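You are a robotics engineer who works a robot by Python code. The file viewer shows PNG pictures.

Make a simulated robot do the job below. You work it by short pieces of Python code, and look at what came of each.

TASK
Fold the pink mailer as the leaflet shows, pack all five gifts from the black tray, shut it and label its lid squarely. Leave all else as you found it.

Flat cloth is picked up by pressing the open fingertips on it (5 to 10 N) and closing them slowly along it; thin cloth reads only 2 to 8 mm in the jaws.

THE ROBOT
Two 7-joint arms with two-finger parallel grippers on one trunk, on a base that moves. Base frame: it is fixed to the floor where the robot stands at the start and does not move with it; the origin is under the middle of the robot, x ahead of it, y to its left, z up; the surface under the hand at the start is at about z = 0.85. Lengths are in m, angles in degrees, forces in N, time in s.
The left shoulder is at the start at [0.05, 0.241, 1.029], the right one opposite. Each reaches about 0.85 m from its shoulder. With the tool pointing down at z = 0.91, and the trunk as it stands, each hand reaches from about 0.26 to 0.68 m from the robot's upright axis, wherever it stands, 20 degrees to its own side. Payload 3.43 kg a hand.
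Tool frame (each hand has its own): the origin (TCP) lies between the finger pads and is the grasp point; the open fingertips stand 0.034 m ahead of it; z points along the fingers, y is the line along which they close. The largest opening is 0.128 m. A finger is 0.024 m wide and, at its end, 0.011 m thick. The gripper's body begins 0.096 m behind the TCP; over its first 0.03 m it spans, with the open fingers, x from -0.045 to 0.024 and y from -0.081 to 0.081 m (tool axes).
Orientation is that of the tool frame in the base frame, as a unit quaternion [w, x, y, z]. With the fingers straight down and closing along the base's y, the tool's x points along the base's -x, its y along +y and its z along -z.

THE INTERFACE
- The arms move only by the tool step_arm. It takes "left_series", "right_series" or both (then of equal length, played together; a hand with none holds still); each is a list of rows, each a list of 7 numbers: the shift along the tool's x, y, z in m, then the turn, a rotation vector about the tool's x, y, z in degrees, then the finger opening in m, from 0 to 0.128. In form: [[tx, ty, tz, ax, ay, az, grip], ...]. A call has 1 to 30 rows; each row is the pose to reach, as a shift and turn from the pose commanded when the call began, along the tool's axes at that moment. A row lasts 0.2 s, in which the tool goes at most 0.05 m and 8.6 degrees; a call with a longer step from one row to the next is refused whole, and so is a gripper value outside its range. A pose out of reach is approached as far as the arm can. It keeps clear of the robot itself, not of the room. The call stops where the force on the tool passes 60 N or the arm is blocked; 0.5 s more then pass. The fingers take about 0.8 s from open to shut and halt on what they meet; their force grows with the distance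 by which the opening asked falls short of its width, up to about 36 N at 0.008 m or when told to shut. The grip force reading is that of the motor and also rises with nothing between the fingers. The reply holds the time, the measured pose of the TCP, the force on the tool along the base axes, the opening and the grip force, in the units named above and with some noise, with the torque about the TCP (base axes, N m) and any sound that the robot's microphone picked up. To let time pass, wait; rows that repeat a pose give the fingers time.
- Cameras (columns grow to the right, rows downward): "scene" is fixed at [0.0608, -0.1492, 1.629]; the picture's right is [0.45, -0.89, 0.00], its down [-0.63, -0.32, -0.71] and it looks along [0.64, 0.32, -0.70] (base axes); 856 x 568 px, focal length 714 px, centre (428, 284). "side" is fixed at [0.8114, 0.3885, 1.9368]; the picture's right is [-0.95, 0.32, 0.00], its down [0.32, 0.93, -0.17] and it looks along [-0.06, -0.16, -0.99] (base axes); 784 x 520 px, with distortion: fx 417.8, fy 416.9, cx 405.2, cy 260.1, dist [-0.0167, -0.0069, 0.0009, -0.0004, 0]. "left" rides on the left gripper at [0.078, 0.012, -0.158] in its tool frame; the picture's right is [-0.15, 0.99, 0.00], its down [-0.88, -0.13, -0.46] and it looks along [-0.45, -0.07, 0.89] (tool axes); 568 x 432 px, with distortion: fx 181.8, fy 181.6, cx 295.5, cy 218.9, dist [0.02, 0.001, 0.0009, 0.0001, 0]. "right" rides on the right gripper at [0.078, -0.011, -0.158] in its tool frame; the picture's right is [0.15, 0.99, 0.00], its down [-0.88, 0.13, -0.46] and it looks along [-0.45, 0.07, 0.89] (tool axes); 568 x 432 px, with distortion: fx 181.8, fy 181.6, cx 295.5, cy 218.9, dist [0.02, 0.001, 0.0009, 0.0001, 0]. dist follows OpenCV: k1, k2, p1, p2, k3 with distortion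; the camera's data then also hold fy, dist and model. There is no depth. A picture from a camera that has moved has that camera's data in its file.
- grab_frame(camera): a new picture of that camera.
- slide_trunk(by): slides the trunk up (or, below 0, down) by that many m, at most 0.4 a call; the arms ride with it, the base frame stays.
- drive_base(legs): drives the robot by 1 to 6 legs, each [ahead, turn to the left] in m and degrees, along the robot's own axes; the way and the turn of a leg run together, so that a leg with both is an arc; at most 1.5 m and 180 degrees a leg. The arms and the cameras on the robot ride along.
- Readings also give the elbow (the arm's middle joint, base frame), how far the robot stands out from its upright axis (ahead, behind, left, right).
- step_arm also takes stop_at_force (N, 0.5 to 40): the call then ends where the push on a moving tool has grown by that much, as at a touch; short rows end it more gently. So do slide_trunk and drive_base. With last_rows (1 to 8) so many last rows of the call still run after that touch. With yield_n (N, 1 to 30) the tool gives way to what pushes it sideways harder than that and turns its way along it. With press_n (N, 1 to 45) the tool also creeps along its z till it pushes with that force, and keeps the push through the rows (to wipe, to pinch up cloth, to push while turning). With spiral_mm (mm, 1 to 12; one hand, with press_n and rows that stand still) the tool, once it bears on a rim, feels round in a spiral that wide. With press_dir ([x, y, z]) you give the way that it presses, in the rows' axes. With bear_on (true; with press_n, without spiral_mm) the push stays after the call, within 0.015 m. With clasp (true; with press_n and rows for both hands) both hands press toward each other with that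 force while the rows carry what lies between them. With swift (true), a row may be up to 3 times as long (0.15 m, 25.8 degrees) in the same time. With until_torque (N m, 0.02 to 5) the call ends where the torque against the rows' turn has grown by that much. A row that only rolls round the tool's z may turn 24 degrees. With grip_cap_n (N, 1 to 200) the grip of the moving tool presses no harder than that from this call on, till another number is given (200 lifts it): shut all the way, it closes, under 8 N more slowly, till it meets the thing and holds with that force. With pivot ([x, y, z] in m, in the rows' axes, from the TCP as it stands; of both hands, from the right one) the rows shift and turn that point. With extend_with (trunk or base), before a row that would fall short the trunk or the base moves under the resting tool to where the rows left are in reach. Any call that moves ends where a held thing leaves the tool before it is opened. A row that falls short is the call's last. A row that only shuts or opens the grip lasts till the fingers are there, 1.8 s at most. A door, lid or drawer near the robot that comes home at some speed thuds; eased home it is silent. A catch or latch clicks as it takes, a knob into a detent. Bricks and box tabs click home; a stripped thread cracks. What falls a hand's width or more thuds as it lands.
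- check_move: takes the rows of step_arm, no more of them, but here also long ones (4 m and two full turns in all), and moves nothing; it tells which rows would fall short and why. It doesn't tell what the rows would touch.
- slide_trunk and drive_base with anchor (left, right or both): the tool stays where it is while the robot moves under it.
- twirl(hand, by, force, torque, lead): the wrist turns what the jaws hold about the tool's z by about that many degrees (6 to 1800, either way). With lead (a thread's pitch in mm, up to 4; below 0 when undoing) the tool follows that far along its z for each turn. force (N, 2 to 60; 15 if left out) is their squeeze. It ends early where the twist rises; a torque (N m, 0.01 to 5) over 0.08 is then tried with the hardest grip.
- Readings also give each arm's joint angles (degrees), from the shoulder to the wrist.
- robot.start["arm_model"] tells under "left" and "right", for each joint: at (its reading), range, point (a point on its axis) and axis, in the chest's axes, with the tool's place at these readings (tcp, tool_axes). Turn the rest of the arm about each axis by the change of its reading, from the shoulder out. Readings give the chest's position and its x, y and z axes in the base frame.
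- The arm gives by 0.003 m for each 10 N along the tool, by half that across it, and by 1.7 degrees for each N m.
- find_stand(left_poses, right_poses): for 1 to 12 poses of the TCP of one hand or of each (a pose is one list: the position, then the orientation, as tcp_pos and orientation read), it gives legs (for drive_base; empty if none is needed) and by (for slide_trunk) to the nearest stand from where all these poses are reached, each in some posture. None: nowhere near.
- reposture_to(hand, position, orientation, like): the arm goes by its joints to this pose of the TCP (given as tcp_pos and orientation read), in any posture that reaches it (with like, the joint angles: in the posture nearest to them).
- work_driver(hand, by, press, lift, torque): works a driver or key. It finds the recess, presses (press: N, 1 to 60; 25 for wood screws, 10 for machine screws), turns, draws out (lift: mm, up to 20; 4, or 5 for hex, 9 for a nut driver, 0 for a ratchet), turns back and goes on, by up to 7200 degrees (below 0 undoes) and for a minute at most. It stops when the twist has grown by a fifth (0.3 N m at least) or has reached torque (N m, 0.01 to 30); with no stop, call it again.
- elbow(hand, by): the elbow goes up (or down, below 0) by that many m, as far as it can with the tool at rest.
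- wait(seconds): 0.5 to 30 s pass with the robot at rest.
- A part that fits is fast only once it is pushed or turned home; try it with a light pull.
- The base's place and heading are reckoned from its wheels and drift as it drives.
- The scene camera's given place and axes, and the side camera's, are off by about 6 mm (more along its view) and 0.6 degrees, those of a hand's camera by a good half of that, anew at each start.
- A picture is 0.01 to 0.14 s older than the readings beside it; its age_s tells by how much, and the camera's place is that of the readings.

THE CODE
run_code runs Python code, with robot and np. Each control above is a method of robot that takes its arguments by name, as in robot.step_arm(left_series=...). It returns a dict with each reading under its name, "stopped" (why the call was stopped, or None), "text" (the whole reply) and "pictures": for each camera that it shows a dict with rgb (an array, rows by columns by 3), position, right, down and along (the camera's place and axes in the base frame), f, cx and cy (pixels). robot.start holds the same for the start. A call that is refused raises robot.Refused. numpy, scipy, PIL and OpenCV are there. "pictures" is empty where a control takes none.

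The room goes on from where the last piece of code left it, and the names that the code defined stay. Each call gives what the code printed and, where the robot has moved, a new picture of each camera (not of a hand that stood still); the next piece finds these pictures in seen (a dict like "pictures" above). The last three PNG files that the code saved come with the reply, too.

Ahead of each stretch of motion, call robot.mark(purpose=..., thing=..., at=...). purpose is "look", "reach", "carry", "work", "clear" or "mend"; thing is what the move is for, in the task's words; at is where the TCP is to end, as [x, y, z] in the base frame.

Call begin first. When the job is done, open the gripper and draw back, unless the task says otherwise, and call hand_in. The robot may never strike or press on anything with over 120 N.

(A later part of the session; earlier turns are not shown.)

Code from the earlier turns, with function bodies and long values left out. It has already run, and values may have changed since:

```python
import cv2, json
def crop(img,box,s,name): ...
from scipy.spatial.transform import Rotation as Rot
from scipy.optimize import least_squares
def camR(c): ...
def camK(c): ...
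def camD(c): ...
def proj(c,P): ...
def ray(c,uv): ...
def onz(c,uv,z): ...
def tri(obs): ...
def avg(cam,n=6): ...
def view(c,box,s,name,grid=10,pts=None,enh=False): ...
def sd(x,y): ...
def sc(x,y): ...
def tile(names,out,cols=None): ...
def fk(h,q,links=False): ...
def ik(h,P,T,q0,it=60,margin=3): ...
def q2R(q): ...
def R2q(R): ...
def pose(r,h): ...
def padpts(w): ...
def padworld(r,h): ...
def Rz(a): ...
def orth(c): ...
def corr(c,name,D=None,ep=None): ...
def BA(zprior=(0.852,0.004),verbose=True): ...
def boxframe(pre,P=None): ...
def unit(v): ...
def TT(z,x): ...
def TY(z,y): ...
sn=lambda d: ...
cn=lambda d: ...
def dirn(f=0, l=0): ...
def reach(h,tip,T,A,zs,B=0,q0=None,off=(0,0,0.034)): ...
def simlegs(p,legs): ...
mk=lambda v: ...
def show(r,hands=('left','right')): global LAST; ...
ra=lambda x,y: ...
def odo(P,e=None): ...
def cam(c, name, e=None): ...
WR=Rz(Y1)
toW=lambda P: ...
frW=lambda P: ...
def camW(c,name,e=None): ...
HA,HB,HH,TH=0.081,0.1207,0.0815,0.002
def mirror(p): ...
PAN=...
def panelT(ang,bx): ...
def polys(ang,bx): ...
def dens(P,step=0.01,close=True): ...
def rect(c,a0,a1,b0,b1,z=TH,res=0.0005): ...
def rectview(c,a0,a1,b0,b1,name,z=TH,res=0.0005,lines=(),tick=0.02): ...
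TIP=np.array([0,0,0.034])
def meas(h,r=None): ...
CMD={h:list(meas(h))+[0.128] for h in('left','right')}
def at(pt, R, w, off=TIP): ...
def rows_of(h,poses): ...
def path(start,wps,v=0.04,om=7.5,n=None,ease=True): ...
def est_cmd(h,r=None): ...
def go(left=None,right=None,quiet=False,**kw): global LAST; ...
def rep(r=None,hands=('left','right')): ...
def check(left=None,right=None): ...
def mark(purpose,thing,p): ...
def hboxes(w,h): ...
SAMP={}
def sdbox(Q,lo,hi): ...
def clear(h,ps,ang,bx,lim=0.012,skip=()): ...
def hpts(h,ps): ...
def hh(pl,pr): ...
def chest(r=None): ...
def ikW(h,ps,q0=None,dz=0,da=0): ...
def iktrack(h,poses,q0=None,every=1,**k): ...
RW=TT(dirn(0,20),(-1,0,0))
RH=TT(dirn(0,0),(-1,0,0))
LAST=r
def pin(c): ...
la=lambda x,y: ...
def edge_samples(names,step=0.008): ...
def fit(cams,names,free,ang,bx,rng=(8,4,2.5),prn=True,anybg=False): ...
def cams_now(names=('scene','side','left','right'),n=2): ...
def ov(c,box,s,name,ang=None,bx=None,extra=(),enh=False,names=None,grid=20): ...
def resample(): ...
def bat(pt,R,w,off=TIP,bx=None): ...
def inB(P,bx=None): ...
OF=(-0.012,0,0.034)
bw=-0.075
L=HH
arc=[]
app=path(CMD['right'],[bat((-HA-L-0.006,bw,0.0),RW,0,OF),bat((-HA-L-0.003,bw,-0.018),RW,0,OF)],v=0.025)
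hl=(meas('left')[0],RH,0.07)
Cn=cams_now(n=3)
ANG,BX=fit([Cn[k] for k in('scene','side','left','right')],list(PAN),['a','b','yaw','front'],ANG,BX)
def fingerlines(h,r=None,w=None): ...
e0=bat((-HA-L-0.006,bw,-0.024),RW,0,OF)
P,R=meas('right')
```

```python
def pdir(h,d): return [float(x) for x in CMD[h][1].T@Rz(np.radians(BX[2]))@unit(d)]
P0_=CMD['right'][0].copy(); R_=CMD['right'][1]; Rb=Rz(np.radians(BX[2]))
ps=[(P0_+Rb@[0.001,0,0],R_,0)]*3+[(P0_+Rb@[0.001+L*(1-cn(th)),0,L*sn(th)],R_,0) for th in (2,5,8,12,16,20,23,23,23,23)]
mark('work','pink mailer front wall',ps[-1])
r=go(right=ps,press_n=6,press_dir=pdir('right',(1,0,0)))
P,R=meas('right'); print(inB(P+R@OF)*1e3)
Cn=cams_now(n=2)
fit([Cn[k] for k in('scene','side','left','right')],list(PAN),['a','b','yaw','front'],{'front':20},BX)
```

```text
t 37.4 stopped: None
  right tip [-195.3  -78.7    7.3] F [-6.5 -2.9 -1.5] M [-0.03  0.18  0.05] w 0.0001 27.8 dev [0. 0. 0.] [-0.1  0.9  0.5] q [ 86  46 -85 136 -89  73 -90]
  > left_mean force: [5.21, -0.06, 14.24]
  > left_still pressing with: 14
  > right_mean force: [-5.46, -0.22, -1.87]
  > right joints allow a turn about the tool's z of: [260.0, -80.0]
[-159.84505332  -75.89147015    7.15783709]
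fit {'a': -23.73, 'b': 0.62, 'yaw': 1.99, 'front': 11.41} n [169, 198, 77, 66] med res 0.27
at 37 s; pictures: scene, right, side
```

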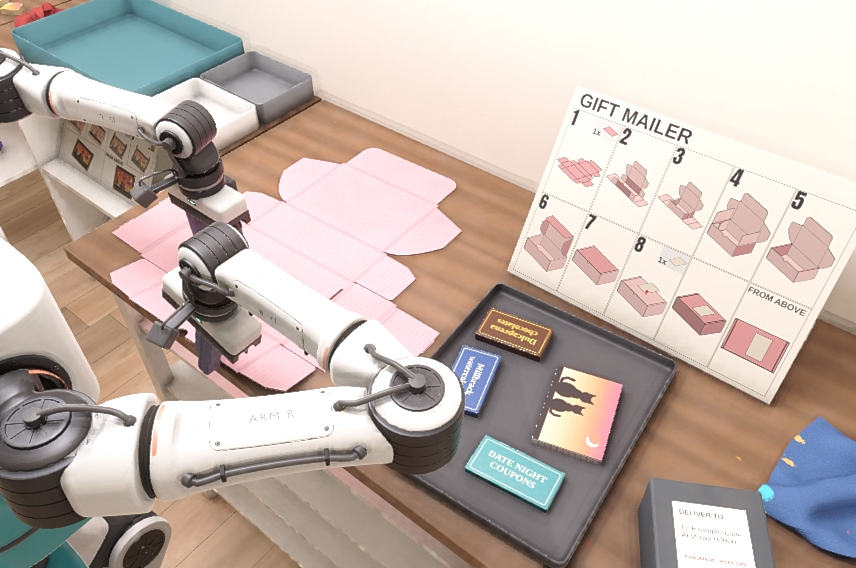

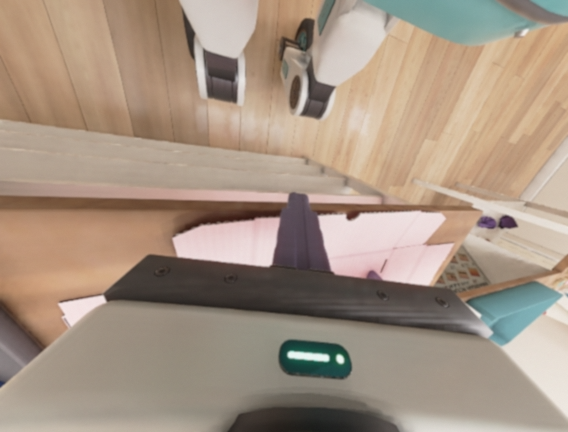

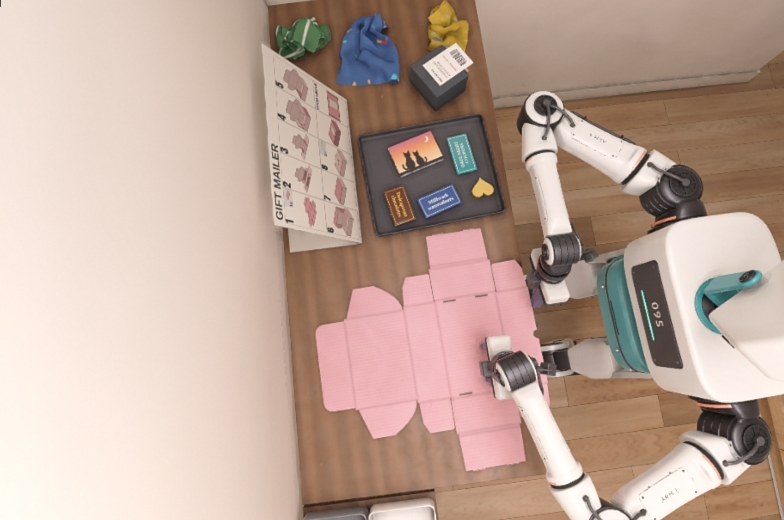

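```python
ANG,BX=fit([Cn[k] for k in('scene','side','left','right')],list(PAN),['a','b','yaw','front'],{'front':11},BX,prn=False)
mark('work','pink mailer base',CMD['left'])
r=go(left=[tuple(CMD['left'])]*3,press_n=28,bear_on=True)
CMD['right'][0]=est_cmd('right')[0]
P0_=CMD['right'][0].copy(); R_=CMD['right'][1]; Rb=Rz(np.radians(BX[2])); t0=11.4
ps=[(P0_+Rb@[L*(cn(t0)-cn(th))+0.0005,0,0.97*L*(sn(th)-sn(t0))],R_,0) for th in (13,16,20,25,31,37,43,49,55)]
mark('work','pink mailer front wall',ps[-1])
r=go(right=ps+[ps[-1]]*2)
P,R=meas('right'); print(inB(P+R@OF)*1e3)
Cn=cams_now(n=2)
fit([Cn[k] for k in('scene','side','left','right')],list(PAN),['a','b','yaw','front'],{'front':55},BX)
```

```text
t 38.2 stopped: None
  left tip [-52.1  49.4   1.1] F [ 4.2  0.8 28.2] M [0.16 0.1  0.08] w 0.0697 0.0 dev [0. 0. 0.] [ 0.1 -0.7 -0. ] q [  96   24  -95   99  -86   87 -106]
  > left_mean force: [5.19, 0.33, 23.77]
  > left_still pressing with: 28
  > right_mean force: [-5.83, -0.7, -1.77]
  > left joints allow a turn about the tool's z of: [60.0, -280.0]
t 40.5 stopped: None
  right tip [-160.9  -76.4   58.9] F [-6.5 -1.3  2.2] M [0.01 0.1  0.07] w 0.0001 28.2 dev [0.9 1.2 1. ] [-0.1  0.7  0.1] q [ 91  45 -80 128 -80  78 -96]
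  > left_mean force: [5.13, 0.19, 28.03]
  > left_still pressing with: 28
  > right_mean force: [-6.59, 0.43, 2.98]
  > right joints allow a turn about the tool's z of: [270.0, -70.0]
[-127.78810828  -72.30752976   58.79381069]
fit {'a': -23.89, 'b': 0.29, 'yaw': 1.99, 'front': 56.06} n [165, 199, 32, 71] med res 0.29
at 41 s; pictures: scene, right, side
```

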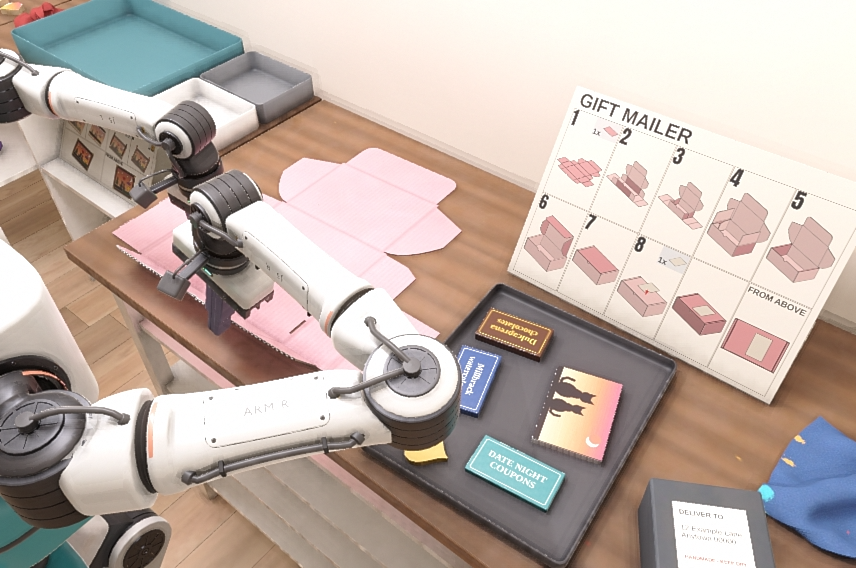

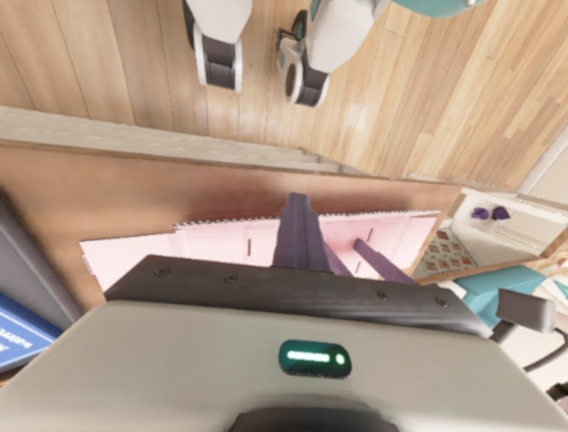

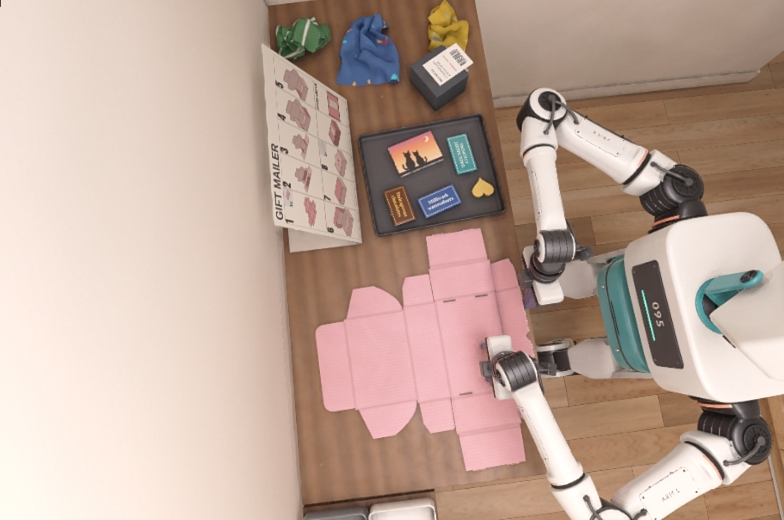

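```python
ANG,BX=fit([Cn[k] for k in('scene','side','left','right')],list(PAN),['a','b','yaw','front'],{'front':56},BX,prn=False)
bw=-0.075
arc=[bat((-HA-L*cn(th)-0.001,bw,z),RW,0,OF) for th,z in [(62,.061),(70,.061),(78,.059),(86,.057)]]
for th in [96,104,110,112,112,112]: arc.append(bat((-HA-0.001+0.052*np.tan(np.radians(th-90)),bw,0.056),RW,0,OF))
mark('work','pink mailer front wall',arc[-1])
r=go(right=arc)
Cn=cams_now(n=2)
fit([Cn[k] for k in('scene','side','left','right')],list(PAN),['a','b','yaw','front'],{'front':110},BX)
ov(Cn['left'],(0,0,568,260),2.4,'a.png',ang={'front':110})
rel=bat((-0.112,bw-0.01,0.062),RW,0,OF)
mark('clear','pink mailer front wall',rel)
r=go(right=path(CMD['right'],[rel],v=0.015))
Cn=cams_now(n=2)
a_,b_=fit([Cn[k] for k in('scene','side','left','right')],list(PAN),['a','b','yaw','front'],{'front':92},BX,rng=(14,8,4,2.5))
ov(Cn['scene'],(100,190,340,390),5,'b.png',ang=a_,bx=b_)
```

```text
t 42.6 stopped: None
  right tip [-92.9 -78.8  55.7] F [-3.9 -0.9  0.9] M [-0.    0.12  0.01] w 0.0001 28.2 dev [ 2.3 -1.4 -0.6] [ 0.   0.7 -0.2] q [  90   41  -80  114  -80   80 -108]
  > left_mean force: [4.58, 0.21, 27.56]
  > left_still pressing with: 28
  > right_mean force: [-4.02, 0.61, 0.43]
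  > right joints allow a turn about the tool's z of: [310.0, -60.0]
fit {'a': -24.06, 'b': 0.28, 'yaw': 2.01, 'front': 104.26} n [103, 182, 46, 36] med res 0.26
t 44.9 stopped: None
  right tip [-140.3  -89.6   62.7] F [-1.1  0.2  0.6] M [0.   0.04 0.02] w 0.0001 28.4 dev [ 4.8 -0.7  0.5] [ 0.1  0.2 -0.2] q [  91   46  -79  125  -79   80 -101]
  > left_still pressing with: 28
  > right joints allow a turn about the tool's z of: [280.0, -70.0]
fit {'a': -23.83, 'b': 0.1, 'yaw': 2.05, 'front': 90.23} n [118, 175, 51, 35] med res 0.27
at 45 s; pictures: scene, right, side, a.png, b.png
```

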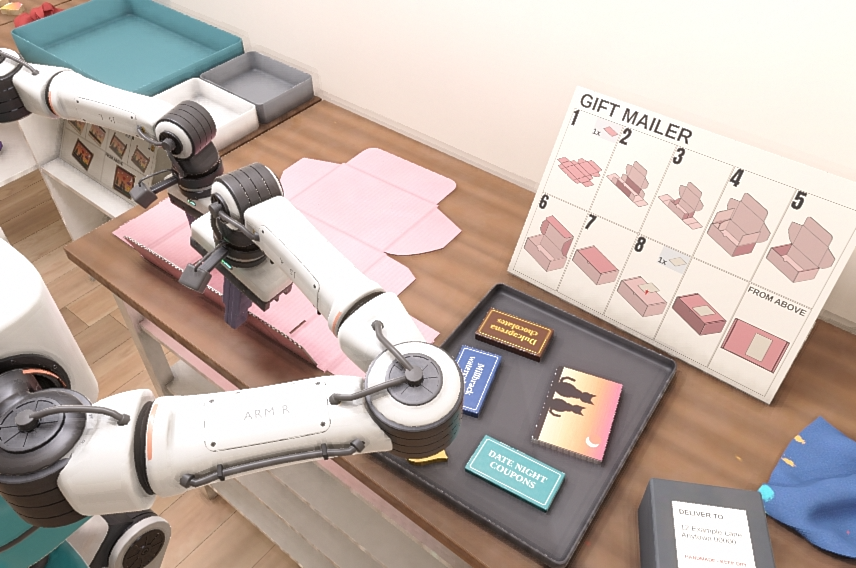

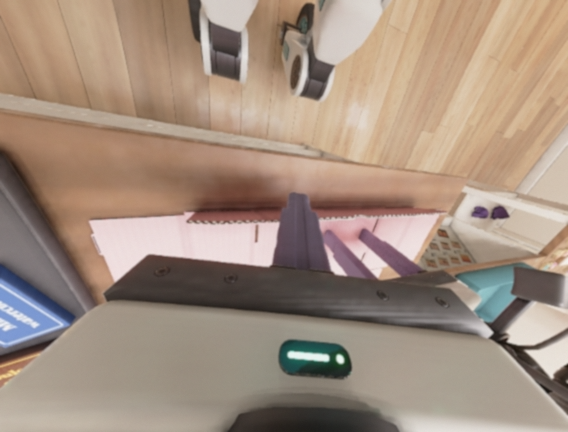

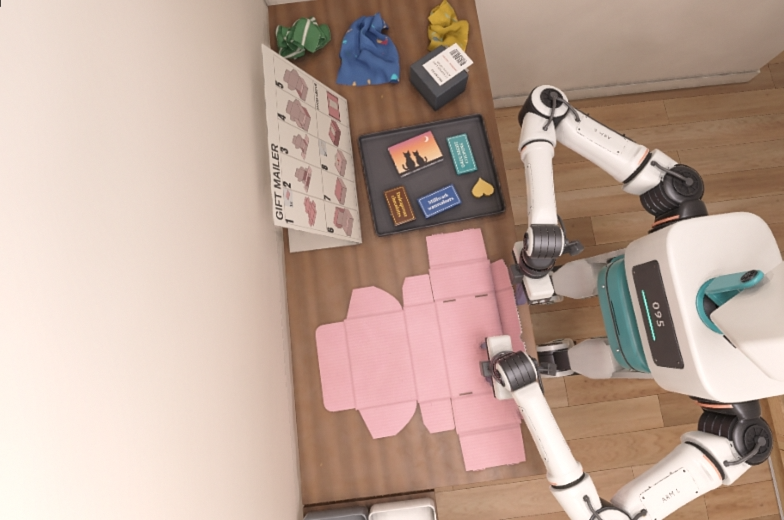

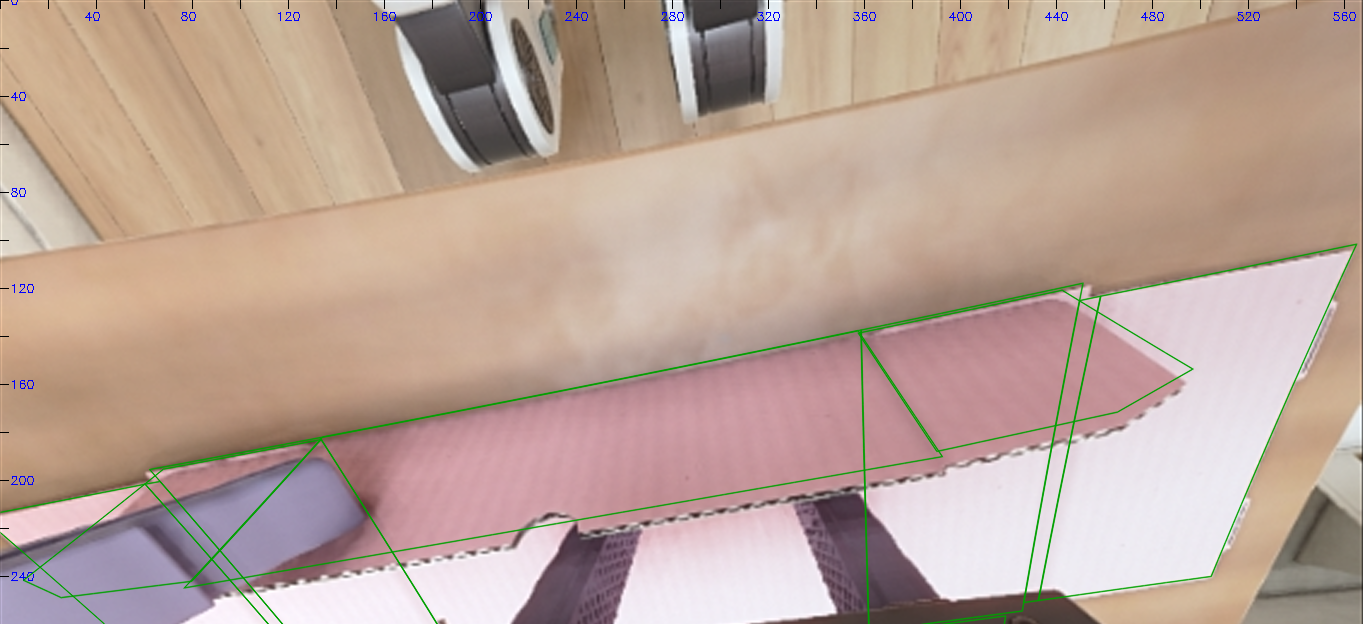

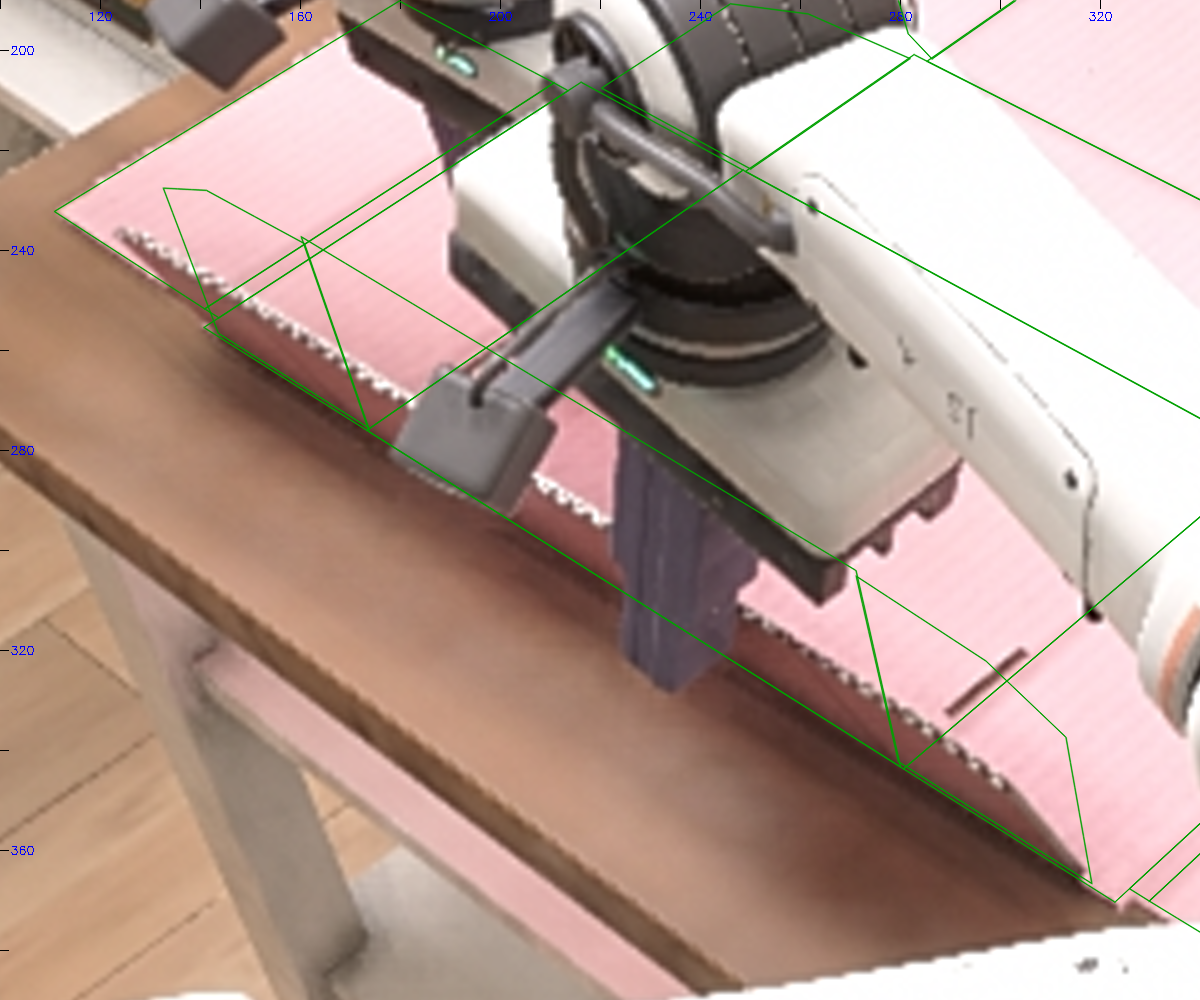

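```python
def est_cmd(h,r=None):
    r=r or LAST; P,R=meas(h,r); F=np.array(r.get(h+'_mean force',r[h+'_force']))@WR; Ft=R.T@F
    if np.linalg.norm(F)<1.5: Ft=Ft*0
    return P-R@(Ft*[0.0005,0.0005,0.0003]),R
print([k for k in LAST.keys() if 'mean' in k])
CMD['right'][0]=CMD['right'][0]+[0.0035,-0.0007,0]
CMD['left'][0]=est_cmd('left')[0]
rel=bat((-0.135,bw,0.058),RW,0,OF)
h1=bat((0.05,0.055,0.008),RH,0.09)
mark('reach','pink mailer base',h1)
P=CMD['left'][0]
pl=path(CMD['left'],[(P+[0.004,0,0.022],RH,0.07),bat((0.04,0.055,0.016),RH,0.09),h1],v=0.02)
r=go(left=pl,right=path(CMD['right'],[rel],v=0.015))
Cn=cams_now(n=2)
def angfit(obs,free,ang=None,bx=None):
    ang=dict(ANG if ang is None else ang); bx=list(bx or BX)
    def f(x):
        a=dict(ang); a.update(zip(free,x)); T=panelT(a,bx)
        return np.concatenate([proj(c,T[n][0]@np.r_[p,0]+T[n][1])[0]-uv for c,n,p,uv in obs])
    s=least_squares(f,[ang.get(k,0) for k in free]); print('angfit',dict(zip(free,s.x.round(1).tolist())),'res',s.fun.round(1)); ang.update(zip(free,s.x)); return ang
def arcs(c,n,p,key,vals,ang=None):
    o=[]
    for v in vals:
        a=dict(ANG if ang is None else ang); a[key]=v; T=panelT(a,BX); o.append(T[n][0]@np.r_[p,0]+T[n][1])
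    return o
ANG['front']=60
ov(Cn['scene'],(100,190,340,390),4,'a.png',names=['front','earFL','earFR'],extra=arcs(0,'earFL',(-.1445,.1955),'front',range(40,100,10)))
```

```text
[]
t 47.9 stopped: None
  left tip [21.3 59.1  3.2] F [ 1.2  0.8 -0.5] M [-0.01 -0.01 -0.03] w 0.0898 0.0 dev [-2.8  2.1 -4.8] [-0.   0.1 -0.2] q [  94   19  -94   79  -85   88 -119]
  right tip [-167.8  -78.3   59.2] F [-0.  -0.3 -0.1] M [ 0.04  0.01 -0.03] w 0.0001 27.7 dev [0.6 1.4 1.2] [ 0.1  0.3 -0.2] q [ 90  45 -79 130 -80  78 -95]
  > left joints allow a turn about the tool's z of: [50.0, -290.0]
  > right joints allow a turn about the tool's z of: [270.0, -70.0]
at 48 s; pictures: scene, right, left, side, a.png
```

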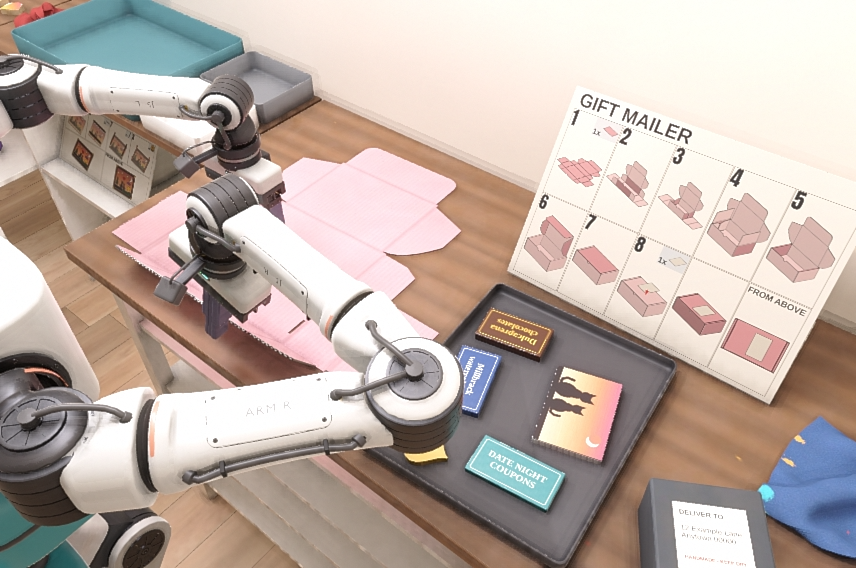

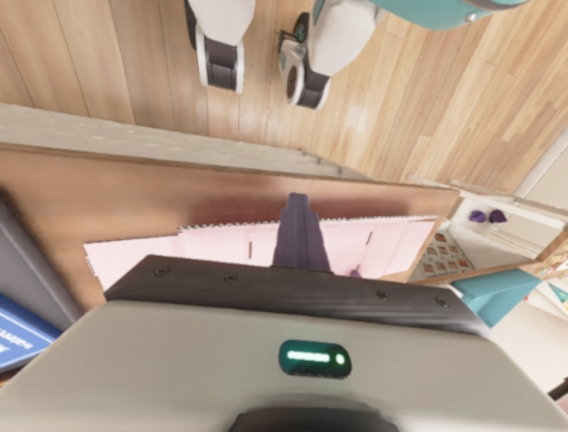

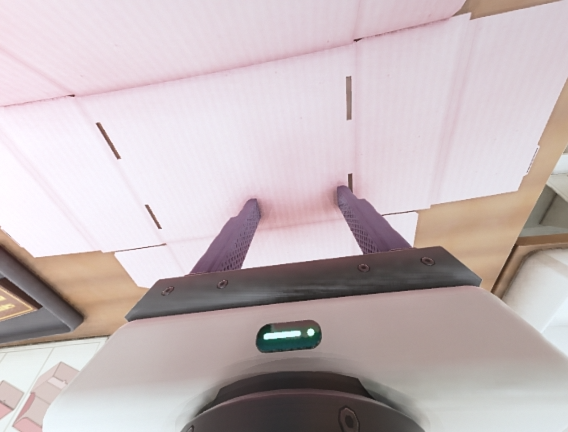

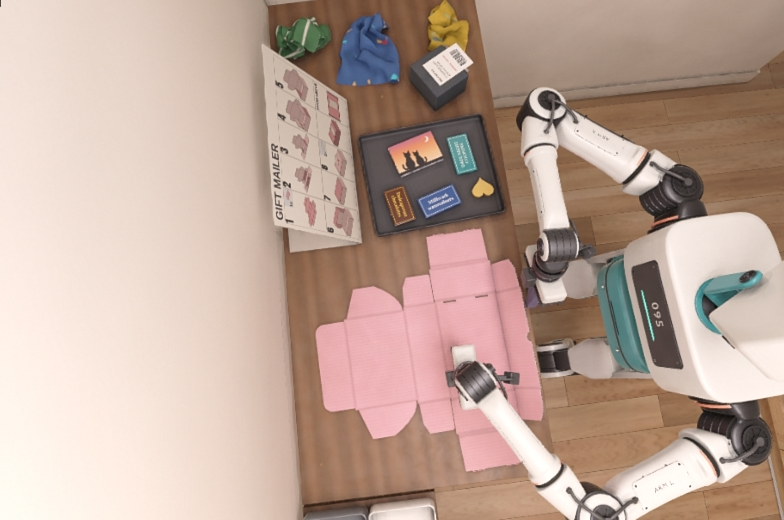

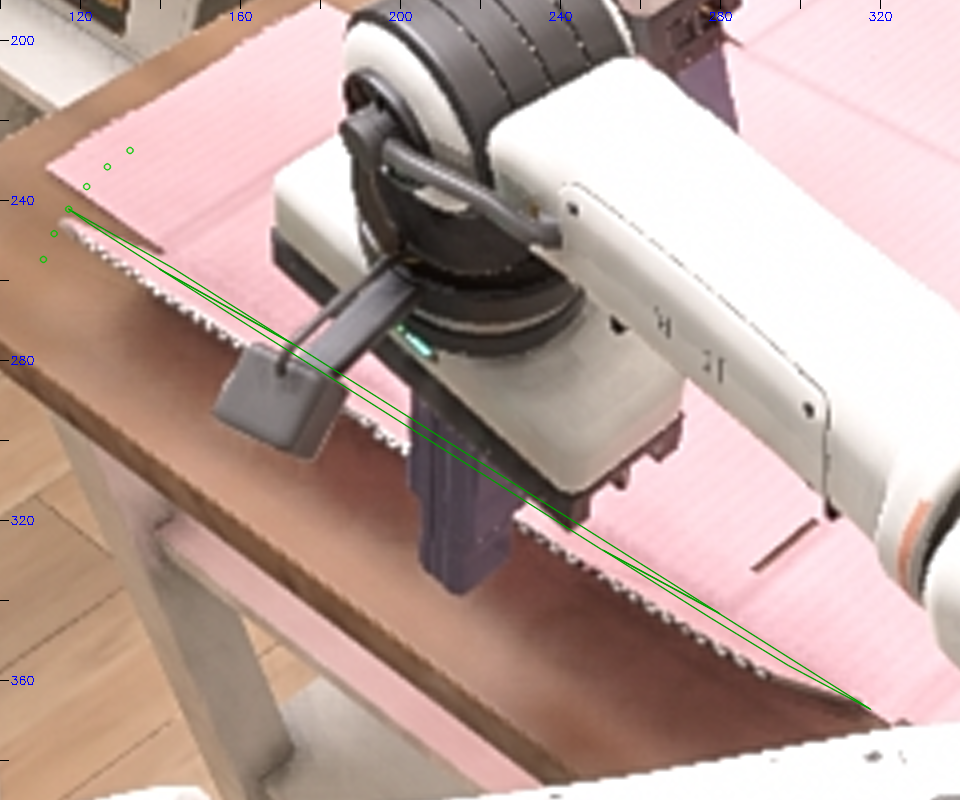

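```python
def sync(h,R=None):
    P,Rm=est_cmd(h); CMD[h][0]=P
    if R is not None: CMD[h][1]=R
def hold(h,n=20,rows=3):
    return go(**{h:[tuple(CMD[h])]*rows},press_n=n,bear_on=True,quiet=True)
sync('left'); mark('work','pink mailer base',CMD['left']); hold('left',22,4); rep(None,['left'])
OC=(-0.012,-0.009,0.034)
def wallpush(th,r_=0.06): return bat((-HA-r_*cn(th)-0.001*sn(th),bw-0.008,0.001+r_*sn(th)-0.001*cn(th)),RW,0,OC)
arc=[bat((-HA-L*cn(th)-0.001,bw,z),RW,0,OF) for th,z in [(58,.059),(68,.060),(80,.060)]]+[wallpush(t) for t in (92,104,116,127,137,145,150,150,150,150,150)]
hl=(meas('left')[0],CMD['left'][1],0.09); print([hh(hl,p) for p in arc[-8:]],clear('left',hl,{'front':150},BX,skip=('base',)))
mark('work','pink mailer front wall',arc[-1])
r=go(right=arc)
Cn=cams_now(n=2); ov(Cn['left'],(0,0,568,260),2,'t1.jpg',ang={'front':150},names=['front','earFL','earFR','base'])
back=[wallpush(t) for t in (144,132,118,104,92)]+[bat((-HA-L*cn(th)-0.001,bw,z),RW,0,OF) for th,z in [(80,.060),(70,.060),(64,.060)]]
mark('clear','pink mailer front wall',back[-1])
r=go(right=back)
Cn=cams_now(n=2); ANG['front']=80
ov(Cn['scene'],(100,190,340,390),4,'t2.jpg',names=['front','earFL','earFR'],extra=arcs(0,'earFL',(-.1445,.1955),'front',range(60,110,10)))
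tile(['t1.jpg','t2.jpg'],'a.png',1)
```

```text
t 49.0 stopped: None
  left tip [22.3 59.   2.2] F [-2.9  3.1 22.4] M [ 0.14  0.14 -0.03] w 0.0897 0.0 dev [0. 0. 0.] [ 0.  -0.2 -0.2] q [  94   19  -94   79  -86   88 -119]
  > left_mean force: [-1.42, 2.24, 14.6]
  > left_still pressing with: 22
  > right_mean force: [-0.13, -0.12, -0.1]
  > left joints allow a turn about the tool's z of: [50.0, -290.0]
[62, 53, 47, 44, 44, 44, 44, 44] [('outL', 'tip+', 6.7)]
t 51.9 stopped: None
  right tip [-65.1 -75.4  40.4] F [-5.5 -1.9  8.5] M [-0.04  0.09 -0.02] w 0.0001 28.1 dev [1.  0.5 2.3] [ 0.2  0.1 -0.2] q [  88   39  -81  108  -81   79 -112]
  > left_mean force: [-0.45, 3.0, 21.92]
  > left_still pressing with: 22
  > right_mean force: [-6.93, -0.73, 9.9]
  > right joints allow a turn about the tool's z of: [290.0, -60.0]
t 54.5 stopped: None
  right tip [-148.4  -79.6   60.3] F [-0.3 -0.8  0.5] M [-0.01 -0.03  0.  ] w 0.0001 27.9 dev [ 2.5 -0.4  0.3] [ 0.1  0.1 -0.3] q [ 91  45 -80 126 -79  79 -98]
  > left_still pressing with: 22
  > right joints allow a turn about the tool's z of: [310.0, -70.0]
at 55 s; pictures: scene, right, side, a.png
```

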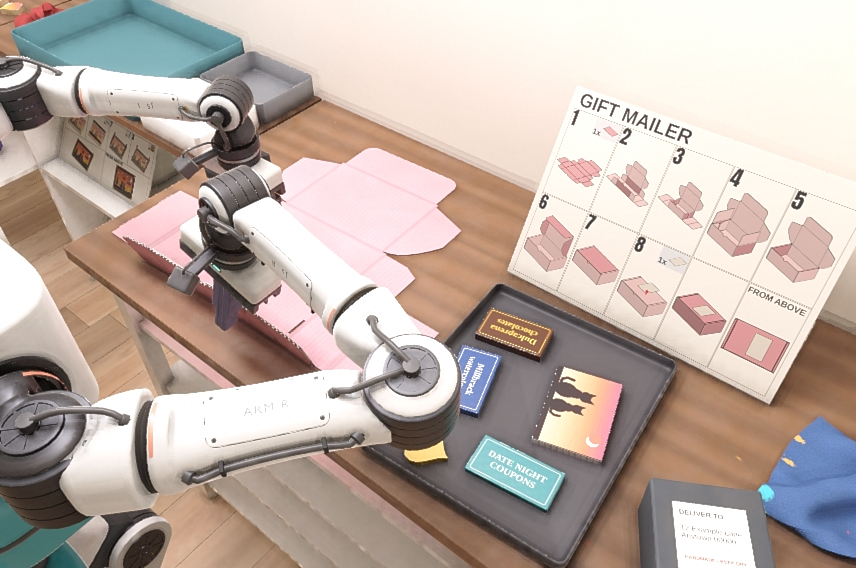

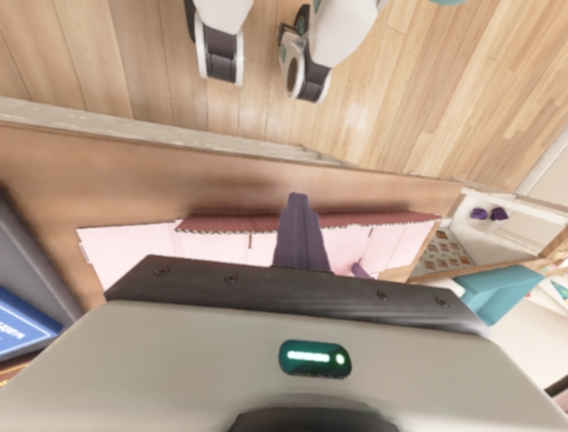

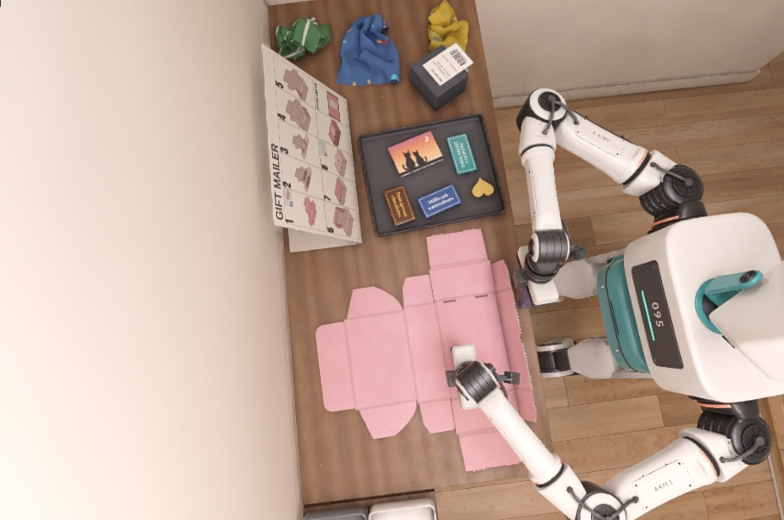

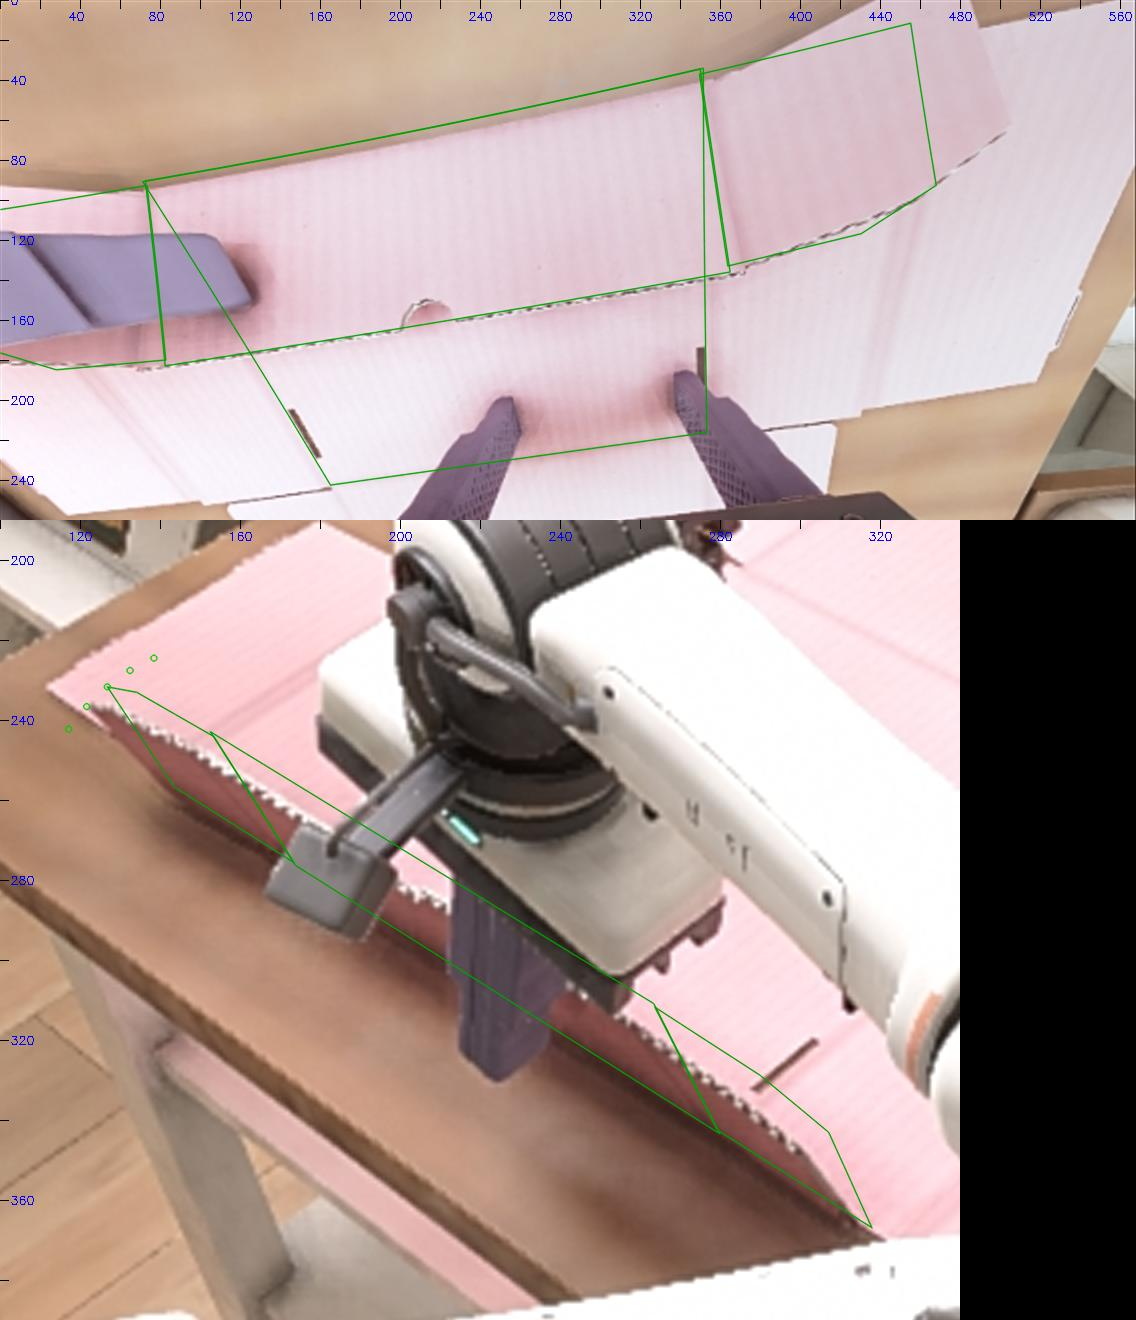

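```python
ANG={'front':69}
ANG,BX=fit([Cn[k] for k in('scene','side','left','right')],[n for n in PAN if n not in('front','earFL','earFR')],['a','b','yaw'],ANG,BX)
def Rx(d): return Rot.from_euler('x',d,degrees=True).as_matrix()
def Ry(d): return Rot.from_euler('y',d,degrees=True).as_matrix()
def Rzd(d): return Rot.from_euler('z',d,degrees=True).as_matrix()
CO=(0.012,-0.064,0.034)
def RT(phi,rho=2.8,psi=-3): return Rzd(psi)@Rx(rho)@TT(dirn(phi,0),(-1,0,0))
for phi in (36,40,44,48):
    print(phi); iktrack('right',[bat((0.335,-0.115,0),RT(phi),0.128,CO)],[90,10,-95,45,-100,65,-135])
RH2=TT(dirn(20,0),(-1,0,0)); h2=bat((0.052,0.04,0.002),RH2,0.128,(0.012,0,0.034))
iktrack('left',[h2]); print(clear('left',h2,ANG,BX,skip=('base',)))
for th in (0,15,35):
    p=bat((HA+0.254*cn(th),-0.109,0.254*sn(th)),RT(42+0.4*th),0.128,CO)
    print(th,hh(h2,p),clear('right',p,{'front':69,'back':th*0.8,'lid':th*0.29},BX)); iktrack('right',[p],[90,10,-95,45,-100,65,-135])
```

```text
fit {'a': -23.97, 'b': 1.65, 'yaw': 1.87} n [120, 156, 25, 37] med res 0.24
36
  r0 err 36mm 1d [  88   -9 -100   20 -101   53 -141] elbow [-0.14 -0.19  0.24]
40
  r0 err 23mm 0d [  87   -9 -102   20 -104   49 -138] elbow [-0.14 -0.19  0.24]
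44
  r0 err 5mm 0d [  86  -14 -100   10 -106   45 -141] elbow [-0.15 -0.16  0.23]
48
  r0 err 0mm 0d [  86   -9 -103   23 -114   44 -128] elbow [-0.14 -0.19  0.23]
  l0 err 0mm 0d [ 100   21 -101   97 -102   77 -101] elbow [-0.16  0.32  0.3 ]
[('outL', 'tip+', 4.9), ('back', 'tip+', 10.2), ('back', 'tip-', 10.2)]
0 70 [('tuck', 'tip-', -0.9), ('tuck', 'tip+', 4.5), ('lid', 'tip-', 10.9)]
  r0 err 18mm 0d [  87  -10 -103   20 -105   48 -135] elbow [-0.14 -0.18  0.24]
15 56 [('tuck', 'tip-', -0.9), ('tuck', 'tip+', 2.9)]
  r0 err 0mm 0d [  94   -5 -102   33 -113   51 -125] elbow [-0.13 -0.21  0.27]
35 15 [('tuck', 'tip-', -1.0), ('tuck', 'tip+', 0.2)]
  r0 err 0mm 0d [ 105    6 -105   62 -123   58 -104] elbow [-0.14 -0.27  0.33]
at 55 s; pictures: none, as the robot has not moved
```

```python
def armpts(h,q):
    c,Rc=chest(); pts=fk(h,q,True)[2]@Rc.T+c; return np.linspace(pts[3],pts[5],12)
def armclear(pl,ql,pr,qr):
    al,ar=armpts('left',ql),armpts('right',qr)
    d1=np.linalg.norm(al[:,None]-ar[None],axis=2).min()-0.09
    d2=np.linalg.norm(hpts('left',pl)[:,None]-ar[None],axis=2).min()-0.045
    d3=np.linalg.norm(hpts('right',pr)[:,None]-al[None],axis=2).min()-0.045
    return hh(pl,pr),round(d1*1e3),round(d2*1e3),round(d3*1e3)
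RH2=TT(dirn(24,0),(-1,0,0)); h2=bat((0.040,0.055,0.002),RH2,0.09,(0.012,0,0.034))
ql=iktrack('left',[h2]); print(clear('left',h2,ANG,BX,skip=('base',)))
PHI=52
t_up=bat((0.335,-0.1165,0.012),RT(PHI),0.128,CO)
pr=path(CMD['right'],[bat((-0.13,-0.14,0.125),TT(dirn(5,15),(-1,0,0)),0.03),bat((0.08,-0.19,0.11),TT(dirn(28,5),(-1,0,0)),0.09),bat((0.27,-0.14,0.06),RT(48),0.128,CO),t_up],v=0.045)
q=LAST['right_joint angles']
for i,p in enumerate(pr):
    q,e,er,el=ikW('right',p,q); print(i,round(e*1e3),armclear(h2,ql,p,q),clear('right',p,ANG,BX))
for th in (0,15,25,35):
    p=bat((HA+0.254*cn(th),-0.109,0.254*sn(th)),RT(PHI+0.1*th),0.128,CO); q,e,er,el=ikW('right',p,q)
    print(th,round(e*1e3),q.round(),armclear(h2,ql,p,q),clear('right',p,{'front':69,'back':th*0.8,'lid':th*0.29},BX))
```

```text
l0 err 0mm 0d [ 100   25 -103  106 -107   76  -95] elbow [-0.17  0.34  0.3 ]
[('outL', 'tip+', 8.8)]
0 0 (62, 161, 146, 75) [('front', 'tip+', 6.7), ('front', 'tip-', 6.7)]
1 0 (79, 186, 170, 89) []
2 0 (98, 213, 196, 110) []
3 0 (108, 223, 205, 120) []
4 0 (109, 224, 207, 122) []
5 0 (102, 218, 203, 123) []
6 0 (103, 210, 197, 125) []
7 0 (104, 202, 189, 129) []
8 0 (97, 194, 181, 133) []
9 0 (92, 186, 172, 134) []
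10 0 (87, 170, 157, 129) []
11 0 (84, 149, 136, 123) []
12 0 (84, 128, 114, 112) []
13 0 (64, 110, 94, 88) []
14 0 (44, 101, 77, 72) []
15 0 (39, 104, 71, 73) []
16 0 (49, 110, 64, 89) []
17 0 (55, 111, 55, 108) []
18 0 (59, 109, 51, 115) []
0 0 [  87.   -6. -107.   31. -122.   43. -116.] (51, 104, 41, 118) [('tuck', 'tip-', -0.9), ('tuck', 'tip+', 4.5), ('lid', 'tip-', 8.5)]
15 0 [  94.   -1. -106.   43. -122.   49. -112.] (58, 98, 63, 86) [('tuck', 'tip-', -0.9), ('tuck', 'tip+', 2.9), ('lid', 'tip-', 11.9)]
25 0 [ 100.    2. -106.   52. -122.   53. -108.] (57, 93, 74, 69) [('tuck', 'tip-', -0.9), ('tuck', 'tip+', 2.1)]
35 0 [ 105.    6. -105.   62. -122.   58. -105.] (48, 86, 69, 59) [('tuck', 'tip-', -1.0), ('tuck', 'tip+', 0.2)]
at 55 s; pictures: none, as the robot has not moved
```

```python
sync('left'); sync('right')
P=CMD['left'][0]
h2u=bat((0.040,0.055,0.012),RH2,0.09,(0.012,0,0.034))
pl=path(CMD['left'],[(P+[0,0,0.018],CMD['left'][1],0.09),h2u],v=0.01,om=4)
pr=path(CMD['right'],[bat((-0.13,-0.14,0.125),TT(dirn(5,15),(-1,0,0)),0.03),bat((0.08,-0.19,0.11),TT(dirn(28,5),(-1,0,0)),0.09),bat((0.27,-0.14,0.06),RT(48),0.128,CO),t_up],v=0.045)
mark('reach','pink mailer lid',t_up)
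r=go(left=pl,right=pr)
Cn=cams_now(n=3)
FL=[n for n in PAN if n not in('front','earFL','earFR')]
for k in ('scene','side','left','right'): fit([Cn[k]],FL,['a','b','yaw'],ANG,BX)
ANG,BX=fit([Cn[k] for k in('scene','side','left','right')],FL,['a','b','yaw'],ANG,BX)
P,R=meas('right'); print('corner',inB(P+R@CO)*1e3)
ov(Cn['right'],(150,130,420,280),4,'t1.jpg'); ov(Cn['scene'],(380,130,490,230),7,'t2.jpg',extra=fingerlines('right')); ov(Cn['side'],(300,280,380,350),8,'t3.jpg',extra=fingerlines('right'))
tile(['t2.jpg','t3.jpg','t1.jpg'],'a.png',2)
```

```text
t 59.5 stopped: None
  left tip [22.5 60.7 10.4] F [-0.3  0.4 -0.3] M [ 0.   -0.02  0.  ] w 0.0898 0.0 dev [-2.7  2.5 -6.4] [-0.3 -0.   0. ] q [  98   27  -99  108 -109   79  -96]
  right tip [321.9 -38.6  21.8] F [-0.1 -0.8  0.6] M [-0.03 -0.03  0.02] w 0.1279 0.1 dev [-1.2  1.9 -2.5] [ 0.2  0.5 -0. ] q [  84   -3  -93   36 -133   48 -118]
  > left joints allow a turn about the tool's z of: [80.0, -290.0]
  > right joints allow a turn about the tool's z of: [300.0, -60.0]
fit {'a': -24.18, 'b': 2.25, 'yaw': 1.87} n [114] med res 0.2
fit {'a': -24.22, 'b': 0.95, 'yaw': 1.87} n [157] med res 0.14
fit {'a': -22.39, 'b': 1.07, 'yaw': 1.74} n [35] med res 0.17
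fit {'a': -16.08, 'b': 5.7, 'yaw': 1.39} n [60] med res 0.27
fit {'a': -24.04, 'b': 1.46, 'yaw': 1.89} n [114, 157, 34, 60] med res 0.29
corner [ 333.55231222 -114.37870482    9.16664235]
at 60 s; pictures: scene, right, left, side, a.png
```

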